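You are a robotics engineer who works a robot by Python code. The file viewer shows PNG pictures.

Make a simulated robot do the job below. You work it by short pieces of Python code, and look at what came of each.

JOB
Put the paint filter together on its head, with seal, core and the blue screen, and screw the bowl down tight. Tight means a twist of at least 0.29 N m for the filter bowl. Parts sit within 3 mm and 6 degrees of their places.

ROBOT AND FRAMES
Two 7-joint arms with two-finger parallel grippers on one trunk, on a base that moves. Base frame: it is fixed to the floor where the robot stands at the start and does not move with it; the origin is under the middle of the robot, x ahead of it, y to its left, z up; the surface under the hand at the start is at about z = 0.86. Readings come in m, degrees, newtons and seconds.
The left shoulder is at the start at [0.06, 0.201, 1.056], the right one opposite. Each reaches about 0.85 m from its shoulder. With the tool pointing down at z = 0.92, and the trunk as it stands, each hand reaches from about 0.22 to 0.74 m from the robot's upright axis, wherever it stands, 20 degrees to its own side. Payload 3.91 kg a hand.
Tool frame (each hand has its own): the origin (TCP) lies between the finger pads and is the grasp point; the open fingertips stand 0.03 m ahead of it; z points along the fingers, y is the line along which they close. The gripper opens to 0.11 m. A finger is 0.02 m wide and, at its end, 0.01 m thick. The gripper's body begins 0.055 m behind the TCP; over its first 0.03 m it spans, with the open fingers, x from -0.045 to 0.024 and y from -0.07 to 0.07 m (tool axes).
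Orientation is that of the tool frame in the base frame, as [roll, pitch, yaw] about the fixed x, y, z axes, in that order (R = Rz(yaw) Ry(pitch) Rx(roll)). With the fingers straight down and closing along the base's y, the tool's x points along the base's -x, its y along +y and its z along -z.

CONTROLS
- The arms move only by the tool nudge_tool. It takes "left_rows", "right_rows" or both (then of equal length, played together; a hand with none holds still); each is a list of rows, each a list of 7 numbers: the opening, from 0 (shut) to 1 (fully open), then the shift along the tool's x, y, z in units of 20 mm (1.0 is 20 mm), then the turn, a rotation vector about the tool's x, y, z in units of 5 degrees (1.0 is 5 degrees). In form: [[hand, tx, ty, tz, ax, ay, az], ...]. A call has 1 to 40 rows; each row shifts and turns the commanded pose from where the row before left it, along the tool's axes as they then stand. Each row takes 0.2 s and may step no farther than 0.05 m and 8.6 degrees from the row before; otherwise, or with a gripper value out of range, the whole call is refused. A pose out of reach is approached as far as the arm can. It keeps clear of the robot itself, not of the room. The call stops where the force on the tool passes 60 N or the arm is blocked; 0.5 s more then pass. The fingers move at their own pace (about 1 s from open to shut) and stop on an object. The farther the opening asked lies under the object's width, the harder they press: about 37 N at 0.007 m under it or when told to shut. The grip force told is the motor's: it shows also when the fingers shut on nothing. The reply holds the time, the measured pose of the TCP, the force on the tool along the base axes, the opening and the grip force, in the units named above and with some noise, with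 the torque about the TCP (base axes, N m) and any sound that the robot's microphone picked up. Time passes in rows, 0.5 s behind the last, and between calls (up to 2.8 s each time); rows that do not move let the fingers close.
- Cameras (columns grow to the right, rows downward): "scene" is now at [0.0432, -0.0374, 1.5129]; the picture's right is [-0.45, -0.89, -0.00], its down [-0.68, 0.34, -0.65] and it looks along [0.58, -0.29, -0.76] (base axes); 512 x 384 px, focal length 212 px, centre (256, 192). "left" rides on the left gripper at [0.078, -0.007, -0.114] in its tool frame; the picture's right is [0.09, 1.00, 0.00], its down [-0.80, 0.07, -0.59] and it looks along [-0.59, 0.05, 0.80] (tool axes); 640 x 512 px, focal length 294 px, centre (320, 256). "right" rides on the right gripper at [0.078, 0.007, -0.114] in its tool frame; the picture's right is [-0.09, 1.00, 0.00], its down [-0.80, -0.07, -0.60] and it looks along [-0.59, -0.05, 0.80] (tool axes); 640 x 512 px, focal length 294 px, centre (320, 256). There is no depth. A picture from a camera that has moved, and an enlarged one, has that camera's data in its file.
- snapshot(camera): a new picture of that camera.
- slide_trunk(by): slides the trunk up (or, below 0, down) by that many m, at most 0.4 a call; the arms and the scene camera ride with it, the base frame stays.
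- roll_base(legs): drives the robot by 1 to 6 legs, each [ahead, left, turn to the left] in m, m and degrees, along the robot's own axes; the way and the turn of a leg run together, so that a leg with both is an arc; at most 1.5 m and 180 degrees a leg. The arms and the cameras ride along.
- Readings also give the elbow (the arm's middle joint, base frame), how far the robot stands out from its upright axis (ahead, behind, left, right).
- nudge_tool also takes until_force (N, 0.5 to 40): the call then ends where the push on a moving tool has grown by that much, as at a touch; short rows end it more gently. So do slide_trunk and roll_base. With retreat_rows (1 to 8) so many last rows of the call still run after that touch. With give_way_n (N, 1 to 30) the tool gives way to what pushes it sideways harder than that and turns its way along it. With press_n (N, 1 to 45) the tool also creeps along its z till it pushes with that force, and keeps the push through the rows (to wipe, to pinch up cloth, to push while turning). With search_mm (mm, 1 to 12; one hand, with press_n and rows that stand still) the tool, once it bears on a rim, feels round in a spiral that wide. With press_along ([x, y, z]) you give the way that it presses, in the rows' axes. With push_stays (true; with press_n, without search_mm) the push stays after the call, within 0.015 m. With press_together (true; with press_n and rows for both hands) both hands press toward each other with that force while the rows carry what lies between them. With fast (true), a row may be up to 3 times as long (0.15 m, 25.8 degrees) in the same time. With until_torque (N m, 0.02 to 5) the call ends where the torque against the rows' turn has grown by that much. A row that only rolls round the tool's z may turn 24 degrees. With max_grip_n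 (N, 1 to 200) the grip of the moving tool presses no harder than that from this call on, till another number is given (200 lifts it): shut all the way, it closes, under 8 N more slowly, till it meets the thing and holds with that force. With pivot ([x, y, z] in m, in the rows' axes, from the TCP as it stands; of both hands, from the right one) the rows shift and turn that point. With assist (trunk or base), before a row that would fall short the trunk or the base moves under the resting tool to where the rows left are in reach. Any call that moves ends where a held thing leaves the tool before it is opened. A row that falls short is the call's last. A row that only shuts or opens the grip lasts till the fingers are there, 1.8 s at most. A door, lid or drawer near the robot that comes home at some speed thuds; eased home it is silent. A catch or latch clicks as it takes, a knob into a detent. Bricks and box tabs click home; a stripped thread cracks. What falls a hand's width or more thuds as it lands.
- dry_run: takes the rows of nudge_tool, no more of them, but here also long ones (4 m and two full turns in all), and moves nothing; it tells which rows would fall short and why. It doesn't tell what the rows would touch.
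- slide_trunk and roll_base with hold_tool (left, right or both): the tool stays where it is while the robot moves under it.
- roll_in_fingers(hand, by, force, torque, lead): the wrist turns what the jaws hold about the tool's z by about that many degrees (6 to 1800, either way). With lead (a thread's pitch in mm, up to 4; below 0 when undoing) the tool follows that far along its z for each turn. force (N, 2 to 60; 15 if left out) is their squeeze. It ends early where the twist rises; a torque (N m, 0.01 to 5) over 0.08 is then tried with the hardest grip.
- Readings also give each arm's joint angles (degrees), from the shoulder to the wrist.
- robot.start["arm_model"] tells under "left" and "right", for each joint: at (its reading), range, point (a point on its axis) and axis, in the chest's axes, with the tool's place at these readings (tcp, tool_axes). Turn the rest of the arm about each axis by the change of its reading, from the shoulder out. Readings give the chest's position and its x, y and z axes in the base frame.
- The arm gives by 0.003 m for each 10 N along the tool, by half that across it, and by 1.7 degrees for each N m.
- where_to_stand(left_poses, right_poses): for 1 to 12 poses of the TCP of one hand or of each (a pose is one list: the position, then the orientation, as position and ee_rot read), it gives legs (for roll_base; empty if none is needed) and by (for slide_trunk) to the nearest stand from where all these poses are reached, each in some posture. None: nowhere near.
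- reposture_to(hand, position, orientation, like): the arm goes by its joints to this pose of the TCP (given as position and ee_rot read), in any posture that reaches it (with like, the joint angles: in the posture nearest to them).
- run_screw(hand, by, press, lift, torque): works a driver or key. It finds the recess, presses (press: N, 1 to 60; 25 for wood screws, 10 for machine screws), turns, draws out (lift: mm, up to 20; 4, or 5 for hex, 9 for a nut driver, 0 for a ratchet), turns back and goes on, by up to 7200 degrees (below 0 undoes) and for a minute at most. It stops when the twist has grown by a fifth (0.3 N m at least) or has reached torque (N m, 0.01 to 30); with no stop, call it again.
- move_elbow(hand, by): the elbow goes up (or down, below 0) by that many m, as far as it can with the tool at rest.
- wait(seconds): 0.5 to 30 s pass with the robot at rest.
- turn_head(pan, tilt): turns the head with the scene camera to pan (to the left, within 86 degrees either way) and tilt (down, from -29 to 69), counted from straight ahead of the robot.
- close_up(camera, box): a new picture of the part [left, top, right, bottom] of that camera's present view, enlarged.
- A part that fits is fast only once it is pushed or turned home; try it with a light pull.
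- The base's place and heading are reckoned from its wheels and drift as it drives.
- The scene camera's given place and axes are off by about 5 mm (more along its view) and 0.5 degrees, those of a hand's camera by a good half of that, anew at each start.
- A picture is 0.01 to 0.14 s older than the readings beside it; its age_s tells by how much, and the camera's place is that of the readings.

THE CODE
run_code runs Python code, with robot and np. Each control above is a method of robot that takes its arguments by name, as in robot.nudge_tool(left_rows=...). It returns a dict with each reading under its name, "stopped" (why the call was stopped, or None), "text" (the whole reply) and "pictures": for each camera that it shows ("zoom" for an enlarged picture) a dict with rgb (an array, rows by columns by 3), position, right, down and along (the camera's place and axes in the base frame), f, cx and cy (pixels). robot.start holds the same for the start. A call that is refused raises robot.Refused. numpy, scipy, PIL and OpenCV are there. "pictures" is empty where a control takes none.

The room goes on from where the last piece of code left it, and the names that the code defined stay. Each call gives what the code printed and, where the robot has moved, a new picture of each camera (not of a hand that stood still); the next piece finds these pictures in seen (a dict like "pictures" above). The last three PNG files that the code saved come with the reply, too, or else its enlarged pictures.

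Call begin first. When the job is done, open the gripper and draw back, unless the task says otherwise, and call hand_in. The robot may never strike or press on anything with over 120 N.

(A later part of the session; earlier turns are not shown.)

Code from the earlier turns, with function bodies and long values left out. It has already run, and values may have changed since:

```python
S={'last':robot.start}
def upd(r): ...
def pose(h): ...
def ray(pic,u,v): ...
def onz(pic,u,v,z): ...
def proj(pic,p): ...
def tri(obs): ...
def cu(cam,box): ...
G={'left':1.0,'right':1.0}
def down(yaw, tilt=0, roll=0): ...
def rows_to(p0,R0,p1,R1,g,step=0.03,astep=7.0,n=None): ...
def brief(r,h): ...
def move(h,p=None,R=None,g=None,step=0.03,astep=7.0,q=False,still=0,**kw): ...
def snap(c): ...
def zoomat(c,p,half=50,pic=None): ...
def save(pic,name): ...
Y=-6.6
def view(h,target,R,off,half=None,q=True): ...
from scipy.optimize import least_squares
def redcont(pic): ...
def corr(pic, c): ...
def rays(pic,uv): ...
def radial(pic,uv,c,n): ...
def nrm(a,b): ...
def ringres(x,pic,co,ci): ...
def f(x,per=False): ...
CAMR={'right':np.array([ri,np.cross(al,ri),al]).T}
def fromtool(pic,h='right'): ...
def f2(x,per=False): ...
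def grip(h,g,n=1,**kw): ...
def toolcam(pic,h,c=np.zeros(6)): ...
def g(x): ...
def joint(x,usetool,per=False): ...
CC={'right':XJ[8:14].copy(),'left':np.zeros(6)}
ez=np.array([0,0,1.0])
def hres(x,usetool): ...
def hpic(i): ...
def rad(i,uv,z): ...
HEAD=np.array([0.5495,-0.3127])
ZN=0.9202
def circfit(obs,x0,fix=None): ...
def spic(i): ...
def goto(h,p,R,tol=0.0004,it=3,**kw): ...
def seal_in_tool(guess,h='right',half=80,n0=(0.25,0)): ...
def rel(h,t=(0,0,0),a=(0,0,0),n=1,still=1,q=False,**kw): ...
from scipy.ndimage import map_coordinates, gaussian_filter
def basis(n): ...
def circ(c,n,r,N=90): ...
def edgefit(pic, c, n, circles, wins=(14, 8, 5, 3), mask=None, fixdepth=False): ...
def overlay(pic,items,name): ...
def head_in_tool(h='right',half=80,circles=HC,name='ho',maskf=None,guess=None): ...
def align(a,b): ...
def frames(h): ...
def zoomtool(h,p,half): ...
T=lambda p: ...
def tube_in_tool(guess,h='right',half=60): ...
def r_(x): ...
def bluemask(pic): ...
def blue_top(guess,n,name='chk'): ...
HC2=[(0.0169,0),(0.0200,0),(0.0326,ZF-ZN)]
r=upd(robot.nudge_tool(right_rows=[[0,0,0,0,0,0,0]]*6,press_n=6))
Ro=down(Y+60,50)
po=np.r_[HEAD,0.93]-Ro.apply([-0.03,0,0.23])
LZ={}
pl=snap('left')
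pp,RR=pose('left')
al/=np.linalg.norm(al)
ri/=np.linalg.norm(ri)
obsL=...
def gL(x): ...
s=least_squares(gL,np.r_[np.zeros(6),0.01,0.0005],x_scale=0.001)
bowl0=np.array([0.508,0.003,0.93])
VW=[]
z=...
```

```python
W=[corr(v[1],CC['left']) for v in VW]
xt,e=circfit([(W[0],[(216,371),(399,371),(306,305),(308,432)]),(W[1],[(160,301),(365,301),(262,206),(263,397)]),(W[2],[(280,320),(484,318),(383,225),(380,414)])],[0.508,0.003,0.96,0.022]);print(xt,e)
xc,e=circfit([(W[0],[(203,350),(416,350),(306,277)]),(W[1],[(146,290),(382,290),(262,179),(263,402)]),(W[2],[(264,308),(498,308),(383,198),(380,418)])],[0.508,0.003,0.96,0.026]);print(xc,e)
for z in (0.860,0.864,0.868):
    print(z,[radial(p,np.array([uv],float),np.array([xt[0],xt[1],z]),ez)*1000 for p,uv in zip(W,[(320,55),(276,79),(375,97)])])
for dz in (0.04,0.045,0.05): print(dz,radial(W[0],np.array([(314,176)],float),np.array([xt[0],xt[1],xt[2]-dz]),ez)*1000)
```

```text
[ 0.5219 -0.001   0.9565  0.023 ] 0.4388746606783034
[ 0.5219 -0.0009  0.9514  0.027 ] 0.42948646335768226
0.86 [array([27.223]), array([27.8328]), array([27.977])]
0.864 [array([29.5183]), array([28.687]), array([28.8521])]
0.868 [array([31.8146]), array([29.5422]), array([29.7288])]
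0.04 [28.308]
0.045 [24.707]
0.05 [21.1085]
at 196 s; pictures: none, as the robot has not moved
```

```python
BOWL=xt[:3].copy()
Rw_=down(Y+40)
G['left']=0.72
move('left',BOWL+[0,0,0.09],down(Y-20),q=True)
goto('left',BOWL+[0,0,0.04],Rw_,it=0,step=0.015)
BC=[(0.0230,0)]
def bowl_in_tool(guess=None,n=None,half=90,name='chk'):
    pic,wp,tp,Rw,tw=frames('left')
    if n is None:n=Rw.T@ez
    if guess is None: guess=Rw.T@(BOWL-tw)
    zt=zoomtool('left',guess+np.array([0,0,0.015]),half)
    c,res,k=edgefit(zt,guess,n,BC,wins=(16,8,5,3))
    print('bowl top',c*1000,'guess',guess*1000,n,round(res,3),k)
    overlay(zt,[(circ(c,n,0.023,60),'lime'),(circ(c-n*0.005,n,0.027,60),'yellow'),(circ(c-n*0.0965,n,0.027,60),'red')],name)
    return c,n,zt
c,n,zt=bowl_in_tool()
print(S['last']['left_joint angles'])
```

```text
left p=[0.5209, -0.0013, 0.9975] rot=[179.9, -0.2, -146.5] F=[0.1, -0.7, 0.0] M=[0.0, -0.01, -0.03] open=0.079 grip=0.1 stop=None left joints allow a turn about the tool's z of: [200.0, -210.0]
Traceback (most recent call last):
  File "code55", line 17, in <module>
    c,n,zt=bowl_in_tool()
           ~~~~~~~~~~~~^^
  File "code55", line 13, in bowl_in_tool
    c,res,k=edgefit(zt,guess,n,BC,wins=(16,8,5,3))
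            ~~~~~~~^^^^^^^^^^^^^^^^^^^^^^^^^^^^^^^
  File "code28", line 21, in edgefit
    so=least_squares(res,c,x_scale=0.001,loss='cauchy',f_scale=0.03*w);c=so.x
  File "code28", line 20, in res
    def res(x): return np.r_[np.concatenate([radial(pic,p,x+n*h,n)-r for p,(r,h) in zip(pts,circles) if len(p)])*1000,((x-c0)@n)*(1e4 if fixdepth else 100)]
                             ~~~~~~~~~~~~~~^^^^^^^^^^^^^^^^^^^^^^^^^^^^^^^^^^^^^^^^^^^^^^^^^^^^^^^^^^^^^^^^^^^^^
ValueError: need at least one array to concatenate
at 200 s; pictures: scene, left, 328_zoom.png
```

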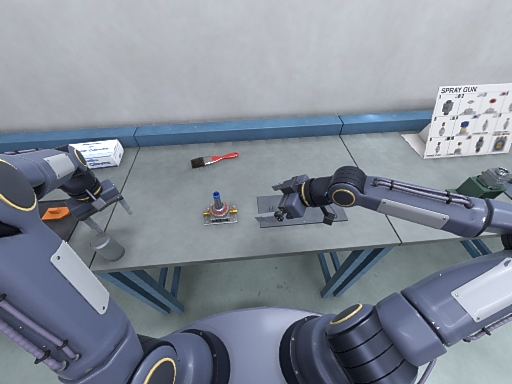

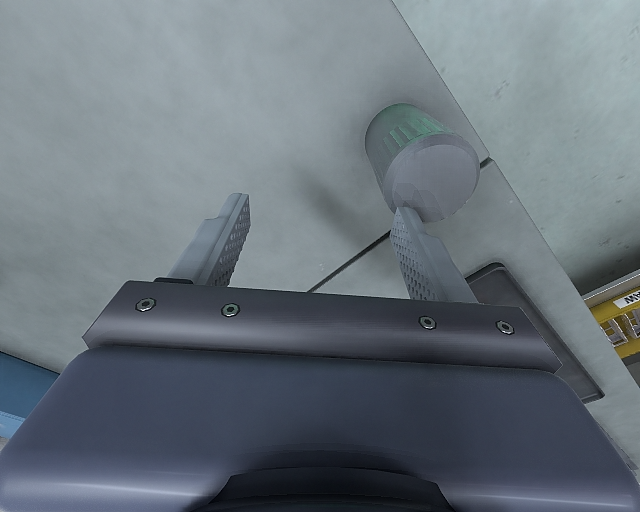

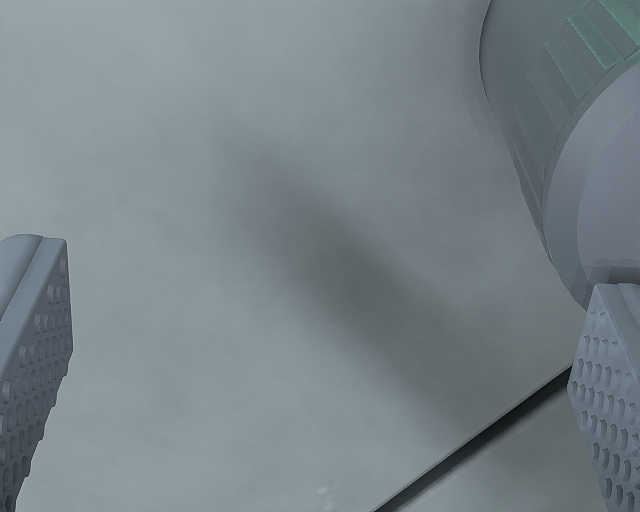

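```python
print(S['last']['text'])
zs=cu('scene',[60,190,160,265])
zl=cu('left',[340,90,510,226])
r=upd(robot.wait(seconds=1.0));print(r['text'])
zl2=cu('left',[340,90,510,226])
```

```text
time_s: 200.2
left_position: [0.5209, -0.0013, 0.9975]
left_ee_rot: [179.9, -0.2, -146.5]
left_wrist_force: [0.1, -0.7, 0.0]
left_moment: [0.0, -0.01, -0.03]
left_opening: 0.079
left_grasp_force: 0.1
left_joint angles: [-15.5, 24.5, -46.3, 92.9, -0.5, 60.6, 13.7]
left_elbow: [0.2634, -0.0924, 1.3598]
right_position: [0.4318, -0.472, 1.0525]
right_ee_rot: [179.6, 50.1, -127.1]
right_wrist_force: [0.4, 0.4, 0.0]
right_moment: [0.05, 0.0, -0.02]
right_opening: 0.1103
right_grasp_force: 0.1
right_joint angles: [65.2, 43.0, 95.2, 126.3, -55.1, 34.1, -4.7]
right_elbow: [0.1382, -0.8388, 1.2158]
left joints allow a turn about the tool's z of: [200.0, -210.0]
trunk travel left (down, up): [-0.501, 0.089]
robot x, y, heading: [0.0423, -0.3415, -6.6]
stands out: [0.493, 0.287, 0.451, 0.56]
chest position: [0.0422, -0.3398, 1.0561]
chest axes: [[0.9932, -0.1165, -0.0016], [0.1165, 0.9932, 0.0001], [0.0016, -0.0003, 1.0]]
head pan, tilt: [-5.1, 49.9]
time_s: 201.2
left_position: [0.521, -0.0014, 0.9977]
left_ee_rot: [179.9, -0.3, -146.7]
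left_wrist_force: [0.2, -0.7, -0.6]
left_mean force: [0.09, 0.28, -0.01]
left_moment: [0.02, 0.02, 0.04]
left_opening: 0.079
left_grasp_force: 0.1
left_joint angles: [-15.5, 24.5, -46.2, 92.9, -0.5, 60.6, 13.6]
left_elbow: [0.2634, -0.0924, 1.3598]
right_position: [0.4317, -0.472, 1.0525]
right_ee_rot: [179.6, 50.1, -127.1]
right_wrist_force: [1.0, -0.6, -0.8]
right_mean force: [0.11, 0.34, -0.23]
right_moment: [0.01, 0.01, 0.01]
right_opening: 0.1103
right_grasp_force: 0.0
right_joint angles: [65.2, 43.0, 95.2, 126.3, -55.1, 34.1, -4.7]
right_elbow: [0.1382, -0.8388, 1.2158]
trunk travel left (down, up): [-0.501, 0.089]
robot x, y, heading: [0.0423, -0.3415, -6.6]
stands out: [0.493, 0.287, 0.451, 0.56]
chest position: [0.0422, -0.3398, 1.0561]
chest axes: [[0.9932, -0.1166, -0.0016], [0.1166, 0.9932, 0.0001], [0.0016, -0.0003, 1.0]]
head pan, tilt: [-5.1, 49.9]
at 201 s; pictures: scene, 330_zoom.png, 331_zoom.png, 333_zoom.png
```

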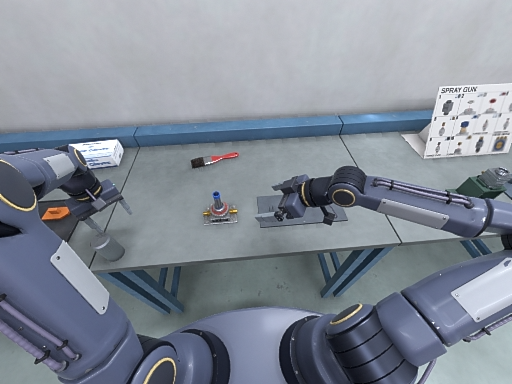

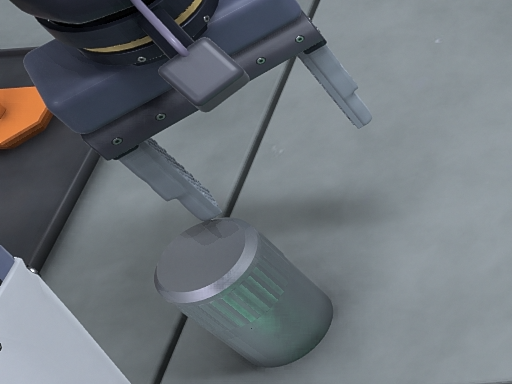

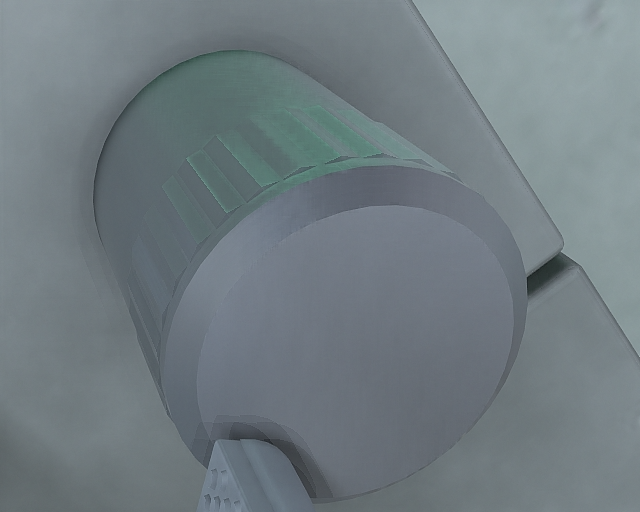

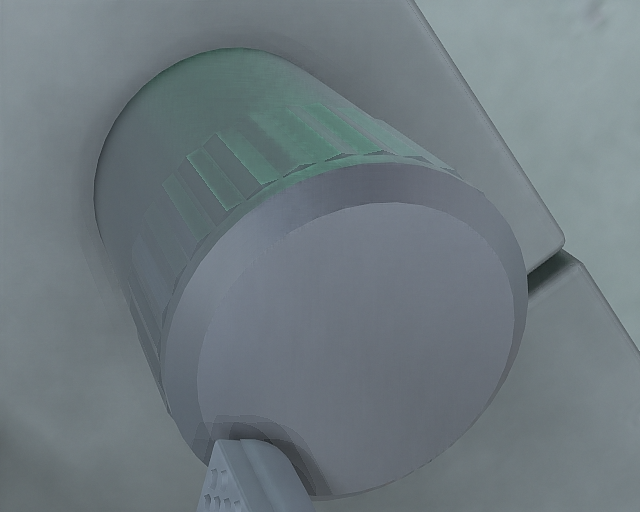

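```python
wl=corr(zl2,CC['left']);tl=toolcam(zl2,'left',CC['left'])
top=np.array([(198,385),(514,315),(385,203),(300,228),(470,226),(480,412),(400,475),(225,293)],float)
ch=np.array([(160,365),(528,295),(385,163),(260,200),(480,190)],float)
def r_(x,pic,n): return np.r_[radial(pic,top,x,n)-0.023,radial(pic,ch,x-n*0.005,n)-0.027]*1000
s=least_squares(r_,[0.47,0.03,0.96],x_scale=0.001,args=(wl,ez));print('world',s.x,s.fun)
B2=s.x.copy()
s=least_squares(r_,[0.02,0.05,0.04],x_scale=0.001,args=(tl,-ez));print('tool',s.x,s.fun)
s=least_squares(lambda x:r_(x[:3],wl,nrm(x[3],x[4])),[*B2,0,0],x_scale=0.001);print('free tilt',s.x)
foot=np.array([(95,195),(235,47),(140,88),(285,58)],float)
for H in (0.094,0.097,0.100,0.103):print(H,radial(wl,foot,B2-ez*H,ez)*1000)
print('scene',onz(zs,202,254,B2[2]))
print('edge',onz(wl,565,245,0.864),onz(wl,415,0,0.864))
overlay(wl,[(circ(B2,ez,0.023,60),'lime'),(circ(B2-ez*0.005,ez,0.027,60),'yellow'),(circ(B2-ez*0.0965,ez,0.027,60),'red')],'chk')
```

```text
world [0.4701 0.0389 0.9566] [-0.3188  0.0547 -0.1937 -0.3594  0.012   0.0904 -0.3493 -0.0342  0.5136
  0.0798 -0.2134  0.2845  0.2189]
tool [0.0187 0.0609 0.0413] [-0.3422  0.0381 -0.1613 -0.3518  0.0338  0.0859 -0.2985 -0.0623  0.5161
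  0.0255 -0.1952  0.2886  0.2106]
free tilt [0.4701 0.0384 0.9576 0.0164 0.0233]
0.094 [26.5635 27.6461 27.7211 27.4177]
0.097 [26.1736 27.1789 26.9577 27.2991]
0.1 [25.8105 26.7325 26.1943 27.2169]
0.103 [25.4753 26.3079 25.4309 27.1713]
scene [0.4628 0.0304 0.9566]
edge [0.4304 0.1081 0.864 ] [0.4213 0.0424 0.864 ]
at 201 s; pictures: chk.png
```

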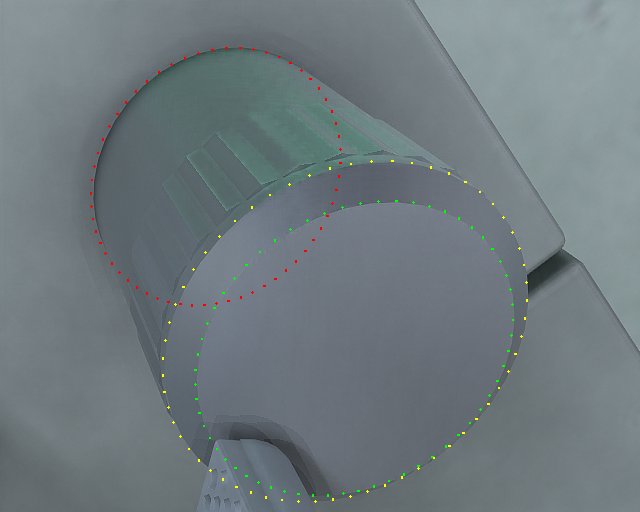

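```python
BOWL=B2.copy()
rel('left',[0,0,-0.04],n=3,q=True)
goto('left',BOWL+[0,0,0.08],Rw_,it=0,step=0.02)
c,n,zt=bowl_in_tool(half=80)
pic,wp,tp,Rw,tw=frames('left');print('world',tw+Rw@c)
zr=zoomat('right',np.r_[HEAD,0.94],70)
```

```text
left p=[0.4692, 0.0388, 1.037] rot=[-179.9, 0.1, -146.8] F=[0.7, 0.7, -0.4] M=[-0.04, 0.0, 0.0] open=0.079 grip=0.1 stop=None left joints allow a turn about the tool's z of: [190.0, -220.0]
bowl top [-1.0164 -0.8331 75.6705] guess [-1.0578 -0.6208 80.515 ] [-0.0014 -0.0014 -1.    ] 0.103 60
world [0.4701 0.0387 0.9614]
at 203 s; pictures: scene, left, chk.png
```

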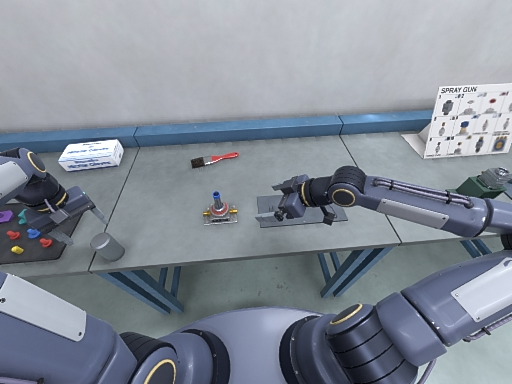

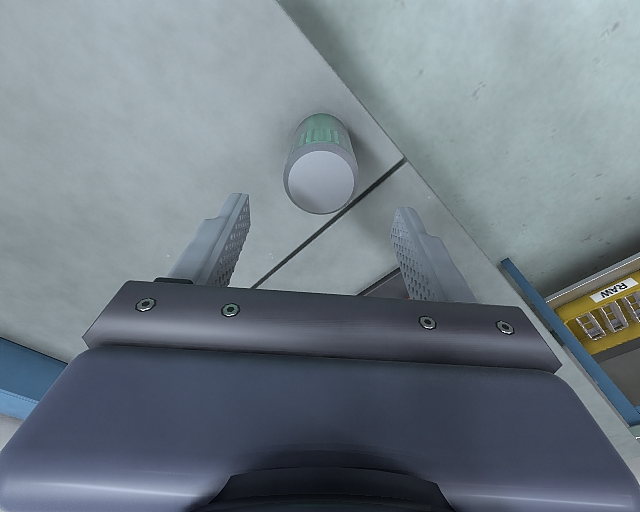

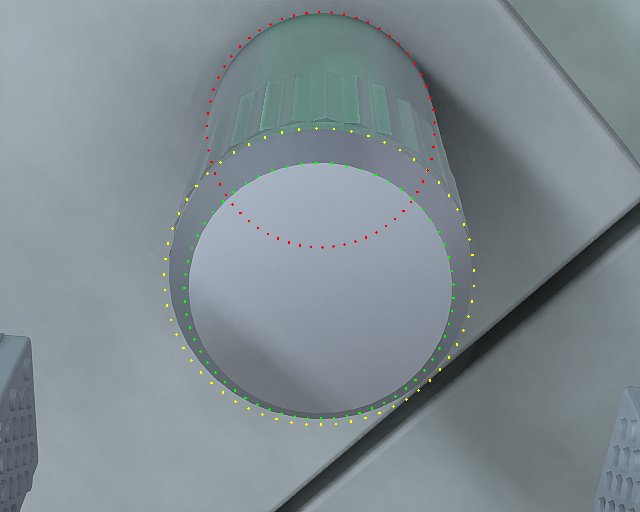

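```python
w2=dict(zt);w2['position']=wp['position'];w2['right'],w2['down'],w2['along']=wp['right'],wp['down'],wp['along']
top2=np.array([(188,290),(453,290),(320,163),(320,413)],float);ch2=np.array([(168,275),(474,275),(320,128),(320,419)],float)
def r_(x):
    c=x[:3]
    return np.r_[radial(wl,top,c,ez)-x[3],radial(wl,ch,c-ez*x[5],ez)-x[4],2*(radial(w2,top2,c,ez)-x[3]),2*(radial(w2,ch2,c-ez*x[5],ez)-x[4]),radial(wl,foot,c-ez*x[6],ez)-x[4],radial(w2,np.array([(320,13.)]),c-ez*x[6],ez)-x[4]]*1000
s=least_squares(r_,[*BOWL,0.023,0.027,0.005,0.0965],x_scale=0.001);print(s.x,np.std(s.fun));XB=s.x.copy()
print('in tool',Rw.T@(XB[:3]-tw))
```

```text
[0.4706 0.0393 0.957  0.023  0.0272 0.0048 0.0969] 0.594776112280712
in tool [-0.0017 -0.0006  0.0801]
at 203 s; pictures: none, as the robot has not moved
```

```python
BC=[(0.0230,0),(0.0270,-0.0046)]
def bowl_in_tool(guess,n=None,half=90,name='chk',wins=(10,6,4,3)):
    pic,wp,tp,Rw,tw=frames('left')
    if n is None:n=Rw.T@ez
    guess=np.array(guess,float)
    zt=zoomtool('left',guess+np.array([0,0,0.022]),half)
    try: c,res,k=edgefit(zt,guess,n,BC,wins=wins)
    except ValueError: c,res,k=guess,9,0
    print('bowl top',c*1000,'guess',guess*1000,n,round(res,3),k)
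    overlay(zt,[(circ(c,n,0.023,60),'lime'),(circ(c-n*0.0046,n,0.027,60),'yellow'),(circ(c-n*0.0965,n,0.027,60),'red')],name)
    return c,n,zt
G['left']=0.8
rel('left',[-0.0017,-0.0006,0.038],n=5,until_force=3)
c,n,zt=bowl_in_tool([0,0,0.042])
```

```text
left p=[0.4723, 0.0397, 0.9983] rot=[-179.9, 0.1, -146.7] F=[0.4, 0.2, -0.4] M=[0.02, 0.01, 0.02] open=0.0881 grip=0.0 stop=None left joints allow a turn about the tool's z of: [190.0, -220.0]
bowl top [ 0.0204 -0.2287 42.3342] guess [ 0.  0. 42.] [ 0.0011 -0.001  -1.    ] 0.06 159
at 206 s; pictures: scene, left, chk.png
```

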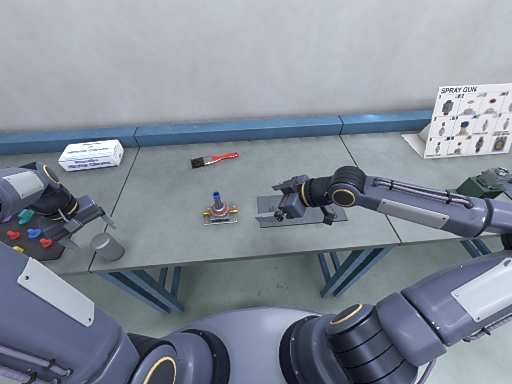

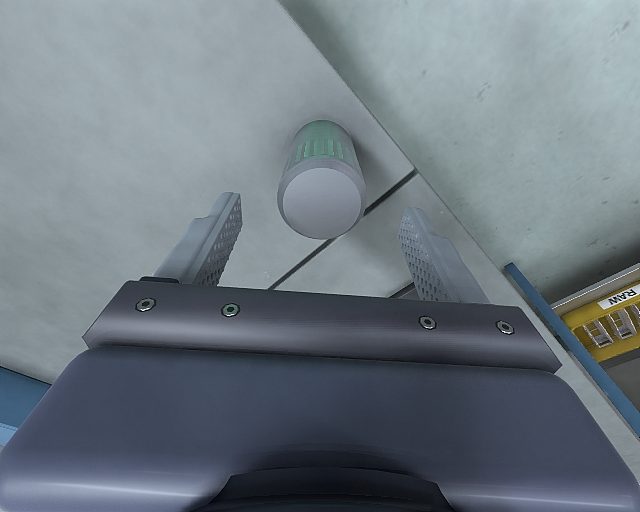

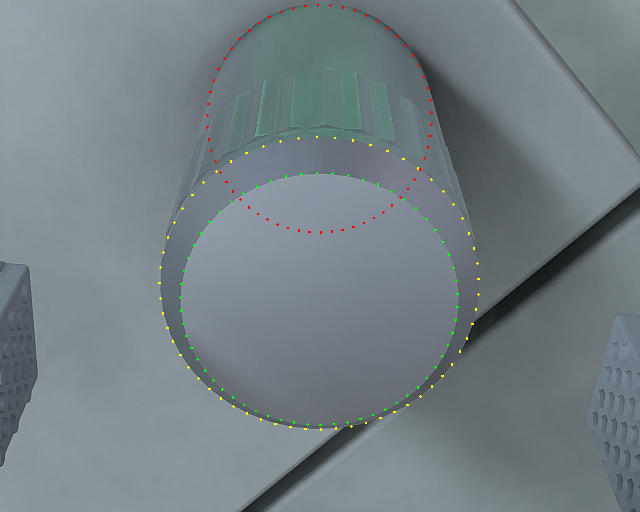

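```python
rel('left',[0.0,-0.0002,0.052],n=10,until_force=3)
c,n,zt=bowl_in_tool([0,0,-0.0097],half=115,wins=(14,8,4,3))
```

```text
left p=[0.4711, 0.0403, 0.9466] rot=[-179.9, 0.1, -146.7] F=[-0.9, -0.3, -0.3] M=[0.0, 0.01, 0.02] open=0.0881 grip=0.1 stop=None left joints allow a turn about the tool's z of: [200.0, -220.0]
bowl top [ 0.0406 -0.7875 -9.7685] guess [ 0.   0.  -9.7] [-0.     -0.0004 -1.    ] 0.093 150
at 208 s; pictures: scene, left, chk.png
```

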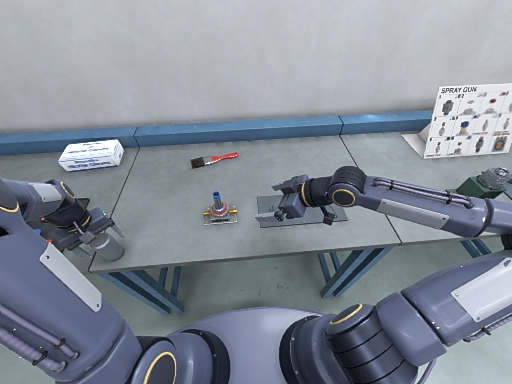

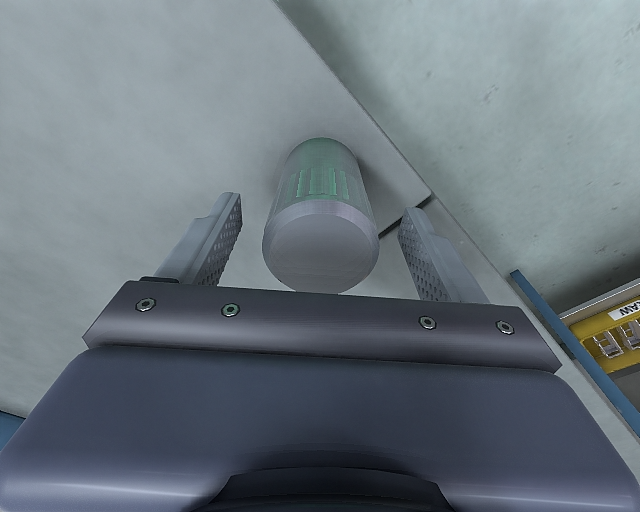

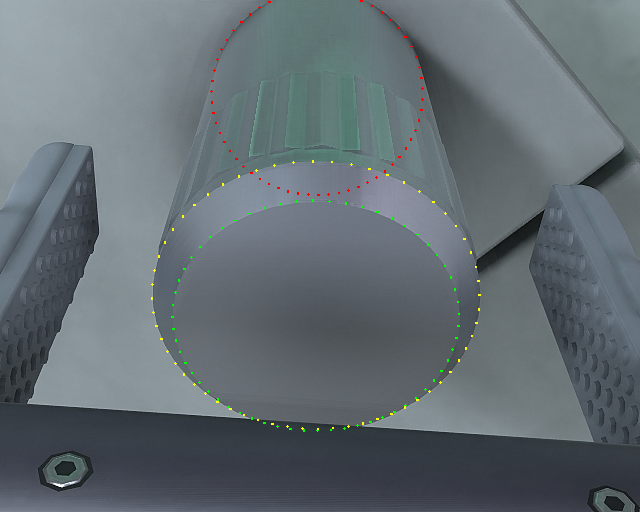

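```python
rel('left',[0.0,-0.0006,0.0],n=1,q=True)
grip('left',0.56,2,max_grip_n=25)
grip('left',0.0,4,max_grip_n=25)
c,n,zt=bowl_in_tool([0,0,-0.0097],half=130,name='chk0')
rel('left',[0,0,-0.012],n=4,still=0,q=True)
rel('left',[0,0,-0.05],n=4,still=3)
c,n,zt=bowl_in_tool([0,0,-0.0097],half=130)
```

```text
left p=[0.4718, 0.039, 0.946] rot=[-179.8, 0.2, -146.7] F=[1.0, -0.5, 0.3] M=[0.01, 0.01, 0.01] open=0.0614 grip=0.0 stop=None left joints allow a turn about the tool's z of: [200.0, -220.0]
left p=[0.472, 0.0393, 0.9461] rot=[179.9, 0.0, -146.7] F=[-0.5, 0.5, 2.7] M=[-0.02, 0.06, -0.03] open=0.0538 grip=21.7 stop=None left joints allow a turn about the tool's z of: [200.0, -220.0]
bowl top [ -0.4427  -0.0336 -10.0103] guess [ 0.   0.  -9.7] [ 0.0008  0.0038 -1.    ] 0.099 141
left p=[0.471, 0.0399, 1.0087] rot=[179.9, 0.1, -146.7] F=[-0.5, 0.4, -1.6] M=[0.0, 0.0, 0.0] open=0.0538 grip=22.4 stop=None left joints allow a turn about the tool's z of: [190.0, -220.0]
bowl top [ -0.4309  -0.0395 -10.0117] guess [ 0.   0.  -9.7] [-0.001   0.0014 -1.    ] 0.109 147
at 215 s; pictures: scene, left, chk0.png, chk.png
```

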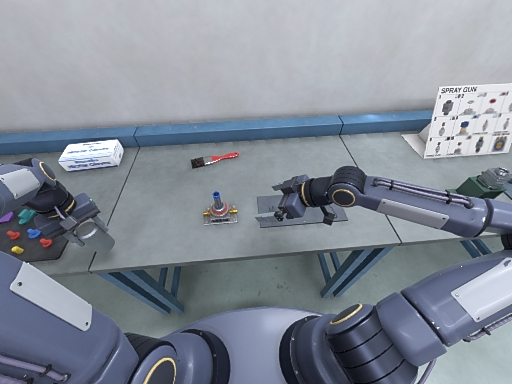

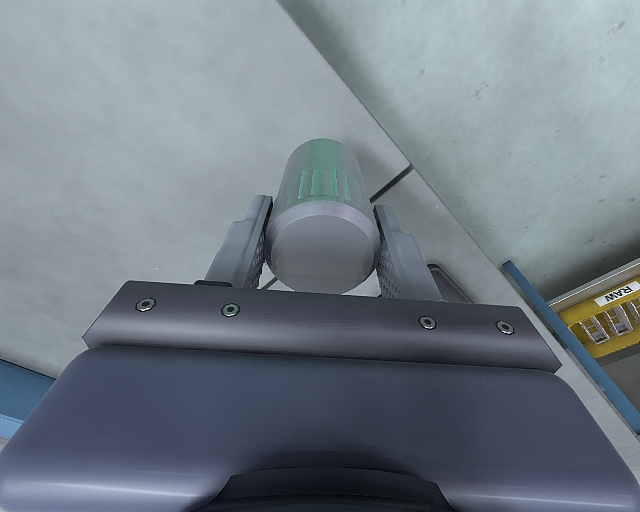

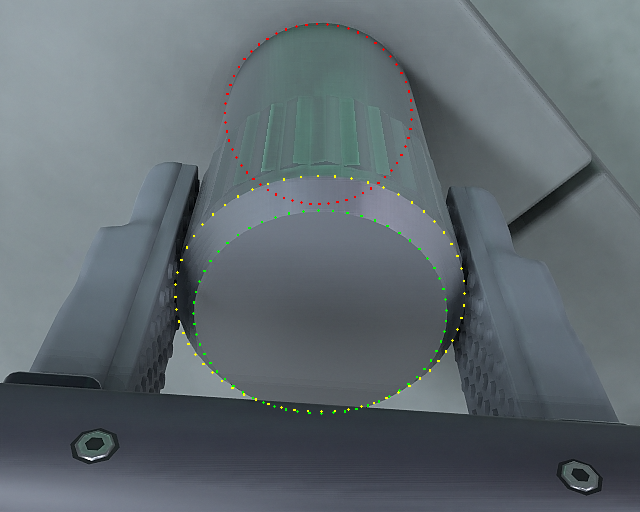

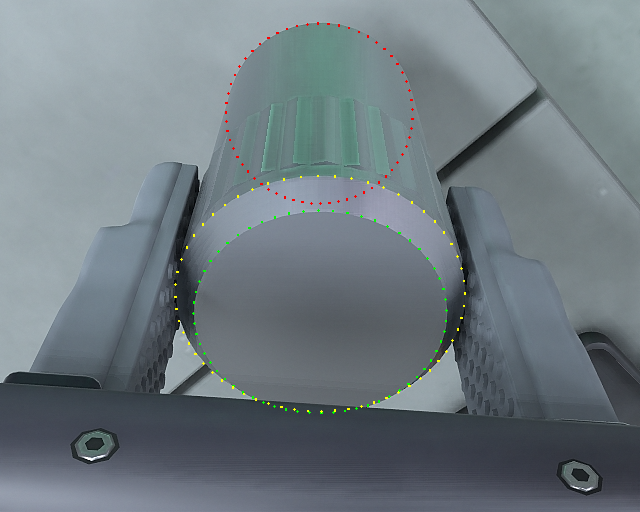

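```python
move('left',[0.48,0.02,1.115],Rw_,step=0.025,q=True)
Rl=down(Y+120)
p0,R0=pose('left')
rows=rows_to(p0,R0,np.r_[HEAD,1.115],Rl,0,0.025,7)
d=robot.dry_run(left_rows=rows+[[0,0,0,6,0,0,0]]);print(d['text'])
```

```text
every row is in reach
at 216 s; pictures: scene, left
```

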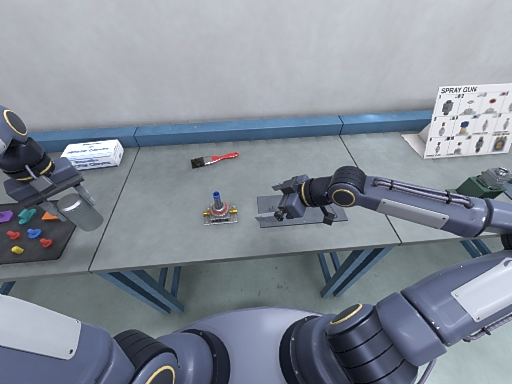

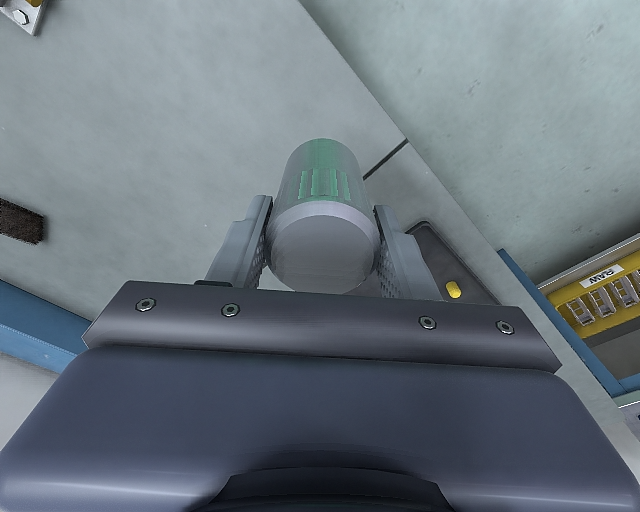

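```python
move('left',np.r_[HEAD,1.115],Rl,step=0.022,astep=6,still=2)
print(S['last']['left_joint angles'])
goto('left',np.r_[HEAD,1.095],Rl,it=0,step=0.01)
pic,wp,tp,Rw,tw=frames('left')
g0=Rw.T@(np.r_[HEAD,ZN]-tw);n=Rw.T@ez;print(g0,n)
zt=zoomtool('left',g0,60)
overlay(zt,[(circ(g0+n*h,n,r,60),'lime') for r,h in HC2],'chk')
zr=zoomat('right',np.r_[HEAD,0.98],100);save(zr,'side')
```

```text
left p=[0.5512, -0.3136, 1.1165] rot=[-179.9, -0.2, -66.7] F=[-0.2, -0.3, -2.0] M=[-0.01, -0.04, 0.06] open=0.0538 grip=22.1 stop=None left joints allow a turn about the tool's z of: [330.0, -70.0]
[-52.1, 40.3, -49.9, 71.4, 10.0, 83.2, 127.5]
left p=[0.5494, -0.3129, 1.0946] rot=[-179.9, -0.1, -66.2] F=[0.4, -0.1, -2.5] M=[0.0, -0.03, 0.01] open=0.0538 grip=22.2 stop=None left joints allow a turn about the tool's z of: [330.0, -70.0]
[-0.0004  0.0001  0.175 ] [ 0.002  -0.0013 -1.    ]
at 222 s; pictures: scene, left, chk.png, side.png
```

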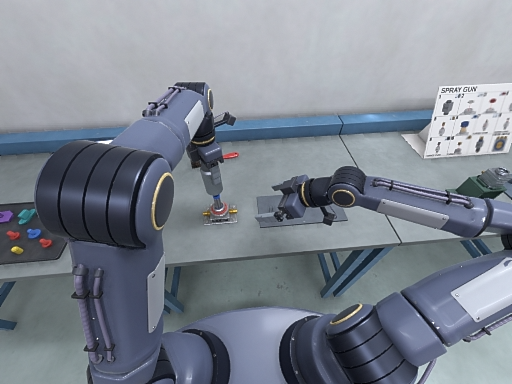

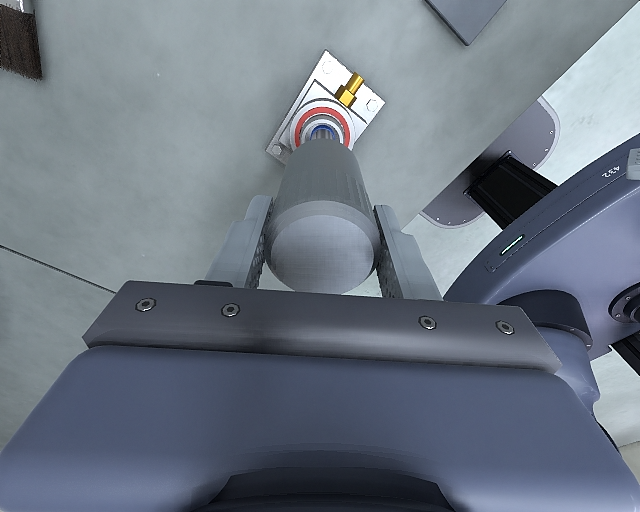

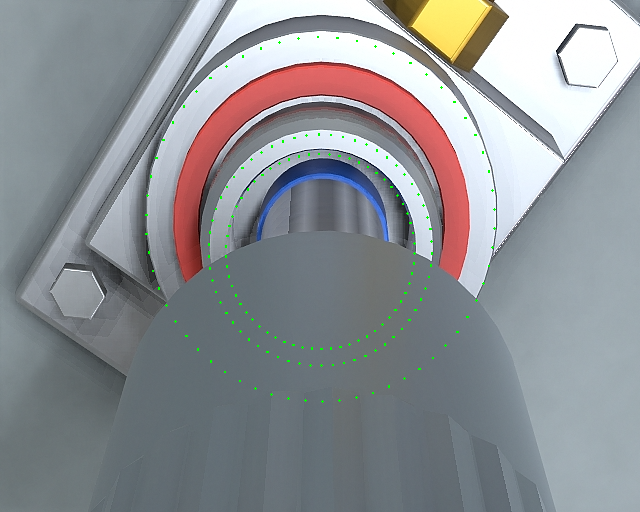

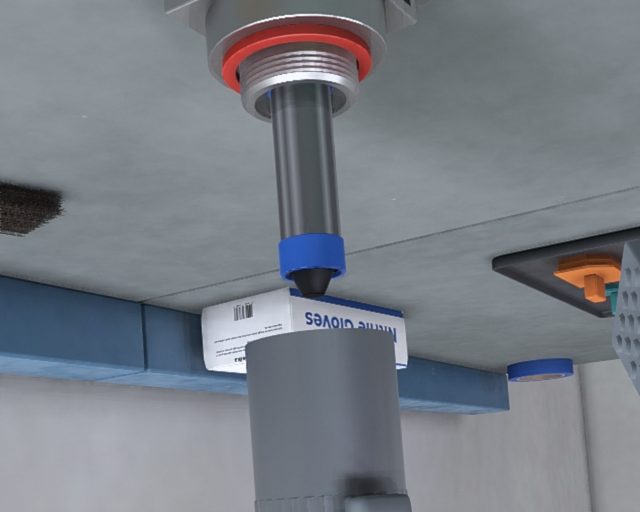

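```python
rel('left',[0.0012,0.0001,0.080],n=16,until_force=3)
def chkviews():
    pic,wp,tp,Rw,tw=frames('left')
    g0=Rw.T@(np.r_[HEAD,ZN]-tw);n=Rw.T@ez;print('head in left tool (by pose)',g0*1000,n)
    zt=zoomtool('left',g0+np.array([0.01,0,0]),65)
    overlay(zt,[(circ(g0+n*h,n,r,60),'lime') for r,h in HC2[2:]]+[(circ(np.array([-0.0004,0,0.0865]),ez,0.027,60),'red')],'chk')
    zr=zoomat('right',np.r_[HEAD,0.925],53);save(zr,'side')
    return zt,corr(zr,CC['right']),g0,n
zt,zr,g0,n=chkviews()
```

```text
left p=[0.55, -0.3145, 1.0146] rot=[-179.9, -0.1, -66.2] F=[0.0, 0.4, -1.4] M=[-0.03, -0.02, 0.0] open=0.0538 grip=21.9 stop=None left joints allow a turn about the tool's z of: [340.0, -80.0]
head in left tool (by pose) [-1.4601 -0.5571 93.7325] [ 0.0021 -0.0008 -1.    ]
at 226 s; pictures: scene, left, chk.png, side.png
```

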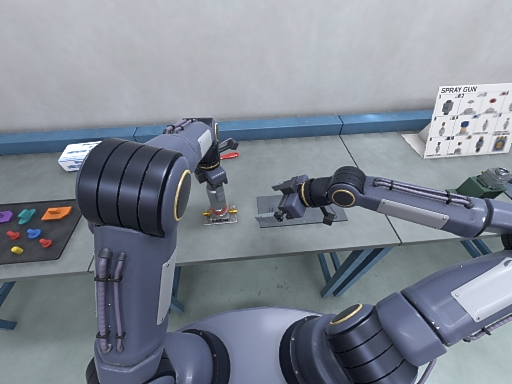

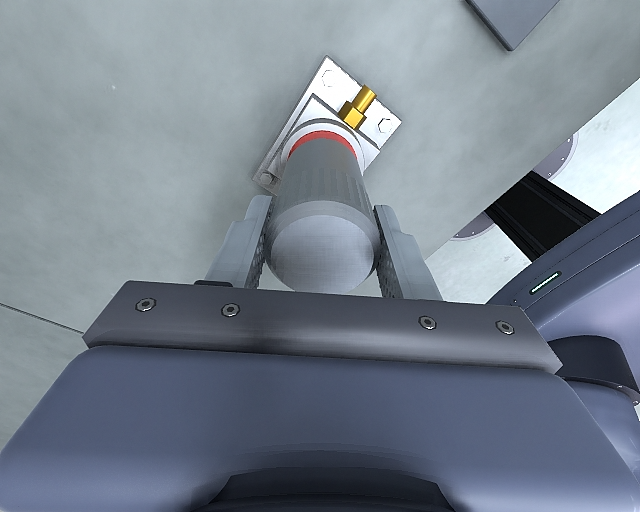

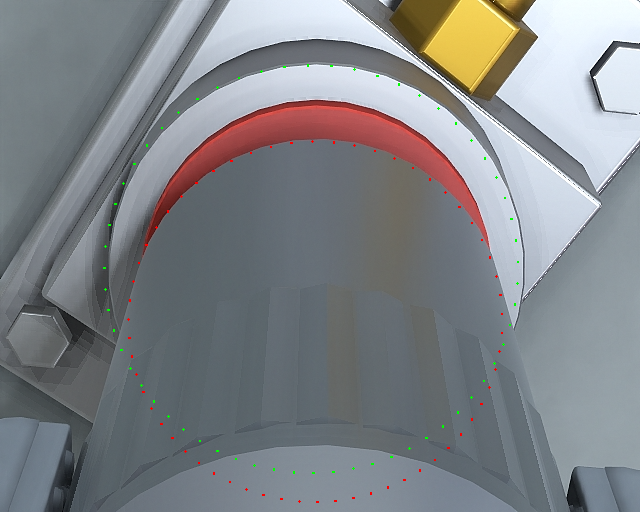

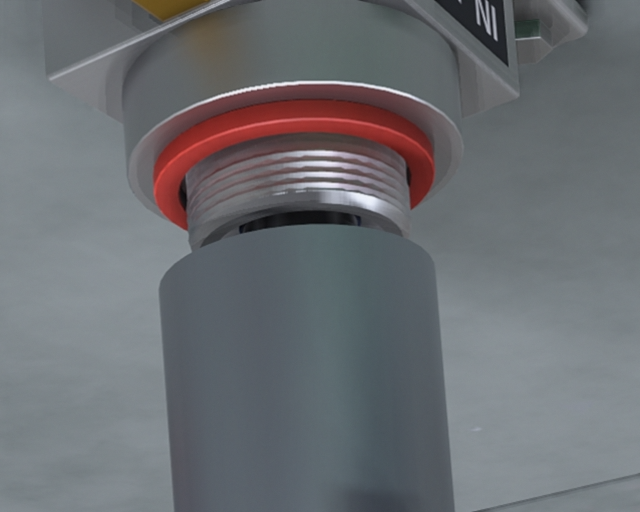

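```python
rel('left',[-0.001,0.0003,0.004],n=2,still=2,until_force=3)
zt,zr,g0,n=chkviews()
```

```text
left p=[0.5494, -0.314, 1.0097] rot=[-179.9, -0.1, -66.2] F=[-0.1, 0.0, -2.1] M=[0.03, 0.02, -0.02] open=0.0538 grip=21.8 stop=None left joints allow a turn about the tool's z of: [340.0, -80.0]
head in left tool (by pose) [-1.2427  0.5285 90.5236] [ 0.0008 -0.0014 -1.    ]
at 227 s; pictures: scene, left, chk.png, side.png
```

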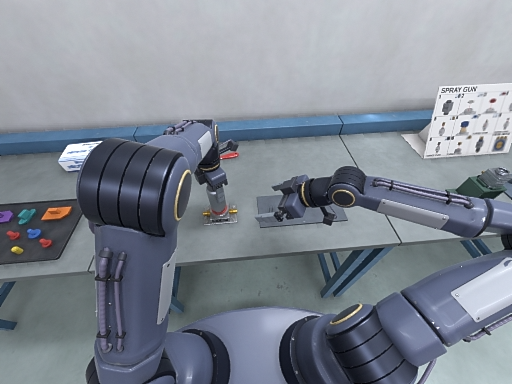

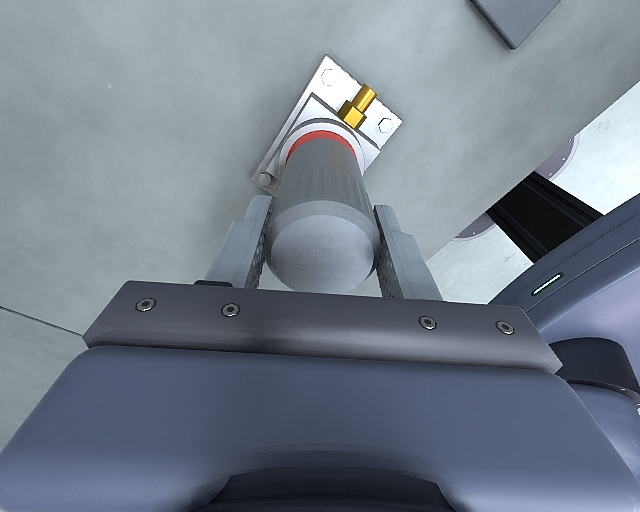

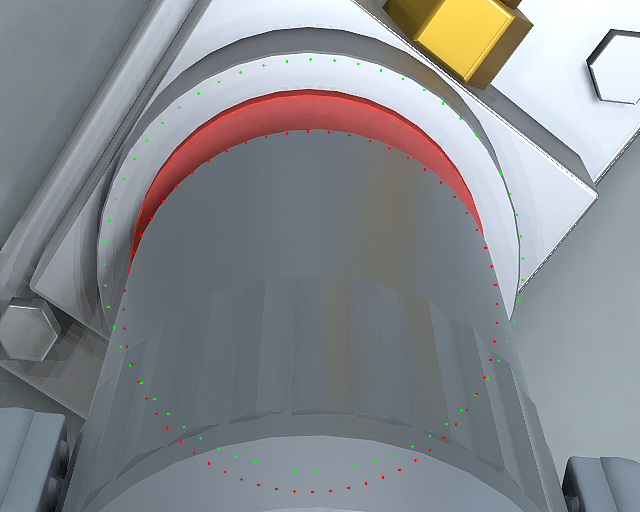

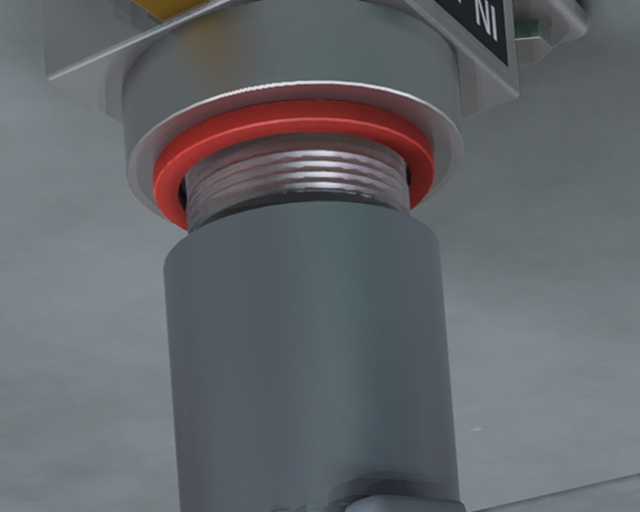

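```python
rel('left',[0,0,0.016],n=16,still=2,until_force=4)
zt,zr,g0,n=chkviews()
def mouth(zr):
    # height of the bowl's mouth from its near edge in the side view
    img=gaussian_filter(zr['rgb'].astype(float),(0.8,3,0))
    o=zr['position'];d=o[:2]-HEAD;d/=np.linalg.norm(d)
    zs=np.arange(0.900,0.935,0.0001);P=np.c_[np.tile(HEAD+d*0.027,(len(zs),1)),zs];uv=proj(zr,P)
    return zs,uv
zs,uv=mouth(zr)
for z_,q in zip(zs[::20],uv[::20]):print(round(z_,4),q.round(1))
```

```text
left p=[0.55, -0.3125, 1.0024] rot=[-179.9, -0.1, -66.2] F=[-0.5, -0.1, -0.1] M=[0.0, 0.06, 0.02] open=0.0538 grip=22.0 stop=stopped in row 11 (left hand): the force on the tool changed by as much as was asked; the commanded pose now lies on the row's line, as far along as the tool got left joints allow a turn about the tool's z of: [340.0, -80.0] | stopped in row 11 (left hand): the force on the tool changed by as much as was asked; the commanded pose now lies on the row's line, as far along as the tool got
head in left tool (by pose) [-1.329   1.1345 83.0544] [ 0.0017 -0.0019 -1.    ]
0.9 [295.8  68.7]
0.902 [296.6  79.4]
0.904 [297.4  90.1]
0.906 [298.2 100.9]
0.908 [299.  111.6]
0.91 [299.9 122.4]
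0.912 [300.7 133.1]
0.914 [301.5 143.9]
0.916 [302.3 154.7]
0.918 [303.1 165.5]
0.92 [304.  176.2]
0.922 [304.8 187.1]
0.924 [305.6 197.9]
0.926 [306.4 208.7]
0.928 [307.3 219.5]
0.93 [308.1 230.3]
0.932 [308.9 241.2]
0.934 [309.7 252. ]
at 229 s; pictures: scene, left, chk.png, side.png
```

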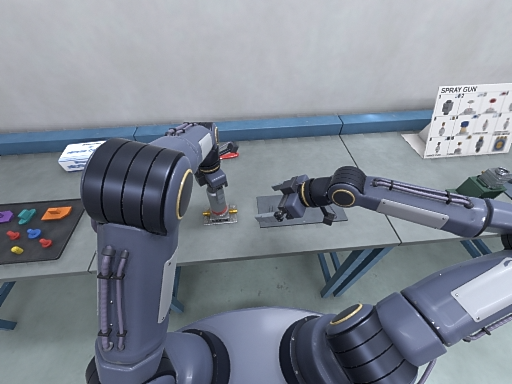

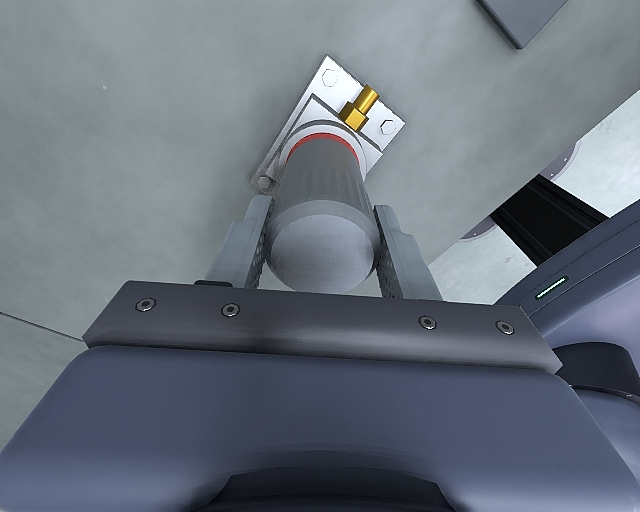

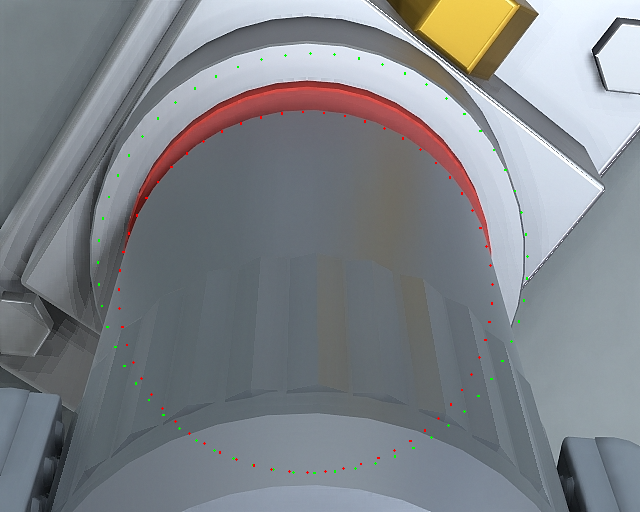

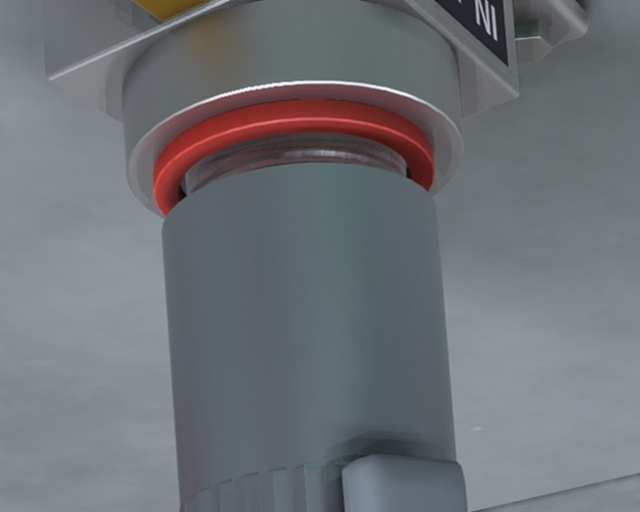

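```python
BOX=[int(round(x)) for x in (lambda u,v:[u-53,v-42.4,u+53,v+42.4])(*proj(snap('right'),np.r_[HEAD,0.925]))]
def side(name='side'):
    z=cu('right',BOX);save(z,name)
    a=gaussian_filter(z['rgb'].astype(float),(0.7,2,0))[:,300];return z,a
def turn(deg,per=8,press=5,ut=0.25,still=0):
    n=int(np.ceil(abs(deg)/per));rows=[[G['left'],0,0,0,0,0,deg/n/5]]*n+[[G['left'],0,0,0,0,0,0]]*still
    kw={}
    if press:kw['press_n']=press
    if ut:kw['until_torque']=ut
    r=upd(robot.nudge_tool(left_rows=rows,**kw));brief(r,'left');return r
side('side0')
turn(176)
z,a=side()
```

```text
left p=[0.5512, -0.3114, 1.0012] rot=[-179.9, 0.1, 117.8] F=[-1.0, 0.8, 3.3] M=[-0.04, -0.03, 0.06] open=0.0538 grip=22.0 stop=None left joints allow a turn about the tool's z of: [160.0, -250.0]
at 234 s; pictures: scene, left, side0.png, side.png
```

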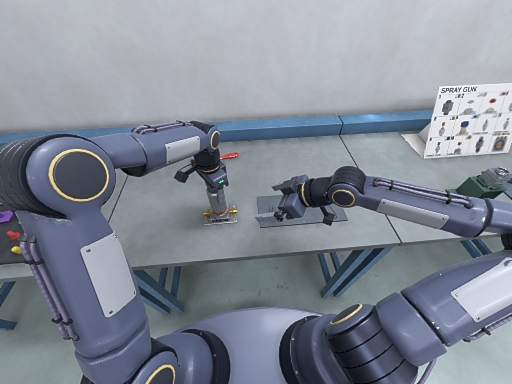

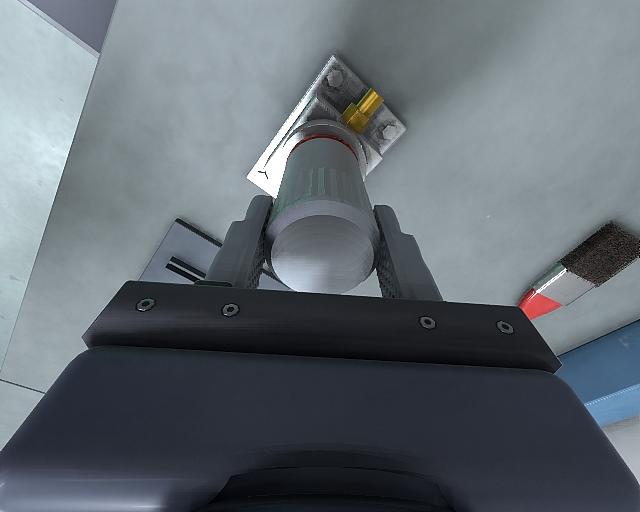

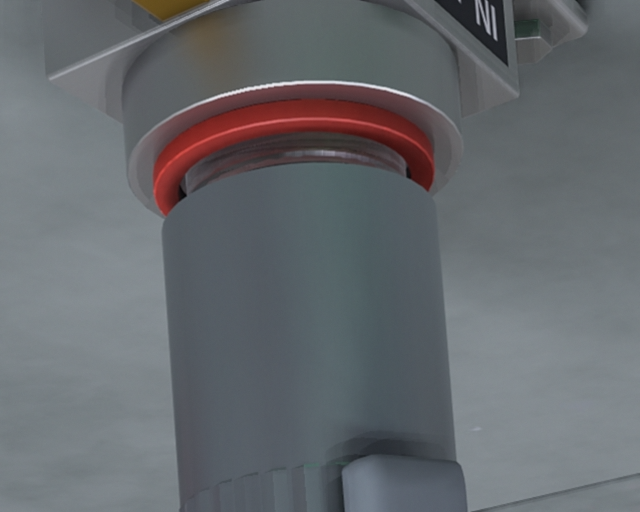

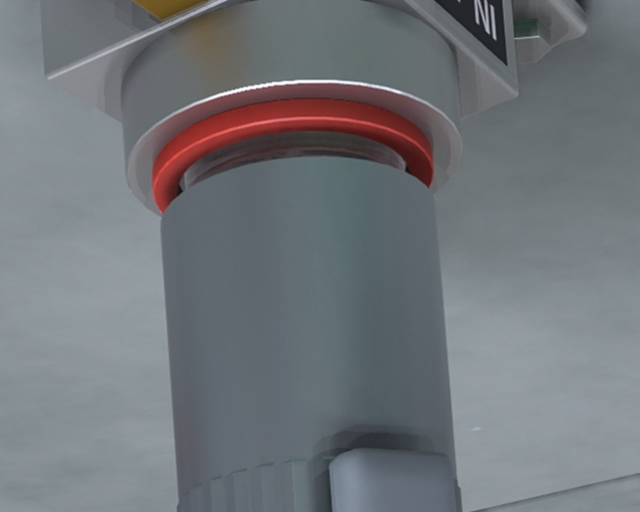

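```python
turn(120)
z,a=side()
def gap(z):
    a=gaussian_filter(z['rgb'].astype(float),(0.8,3,0))[:,312]
    red=a[:,0]-0.5*(a[:,1]+a[:,2])
    i0=100+int(np.argmax(a[100:125,0]))
    g=np.diff(a[:,1]);i1=i0+2+int(np.argmax(g[i0+2:175]))
    return i0,i1,round((i1+0.5-i0)/5.38,2)
print(gap(z),S['last']['left_joint angles'])
```

```text
left p=[0.5499, -0.3135, 1.0008] rot=[180.0, -0.2, -2.1] F=[0.1, -0.9, 1.7] M=[-0.03, -0.01, 0.01] open=0.0538 grip=21.8 stop=None left joints allow a turn about the tool's z of: [40.0, -360.0]
(118, 152, 6.41) [-6.1, 38.9, 20.9, 84.9, -33.5, 70.3, -136.9]
at 238 s; pictures: scene, left, side.png
```

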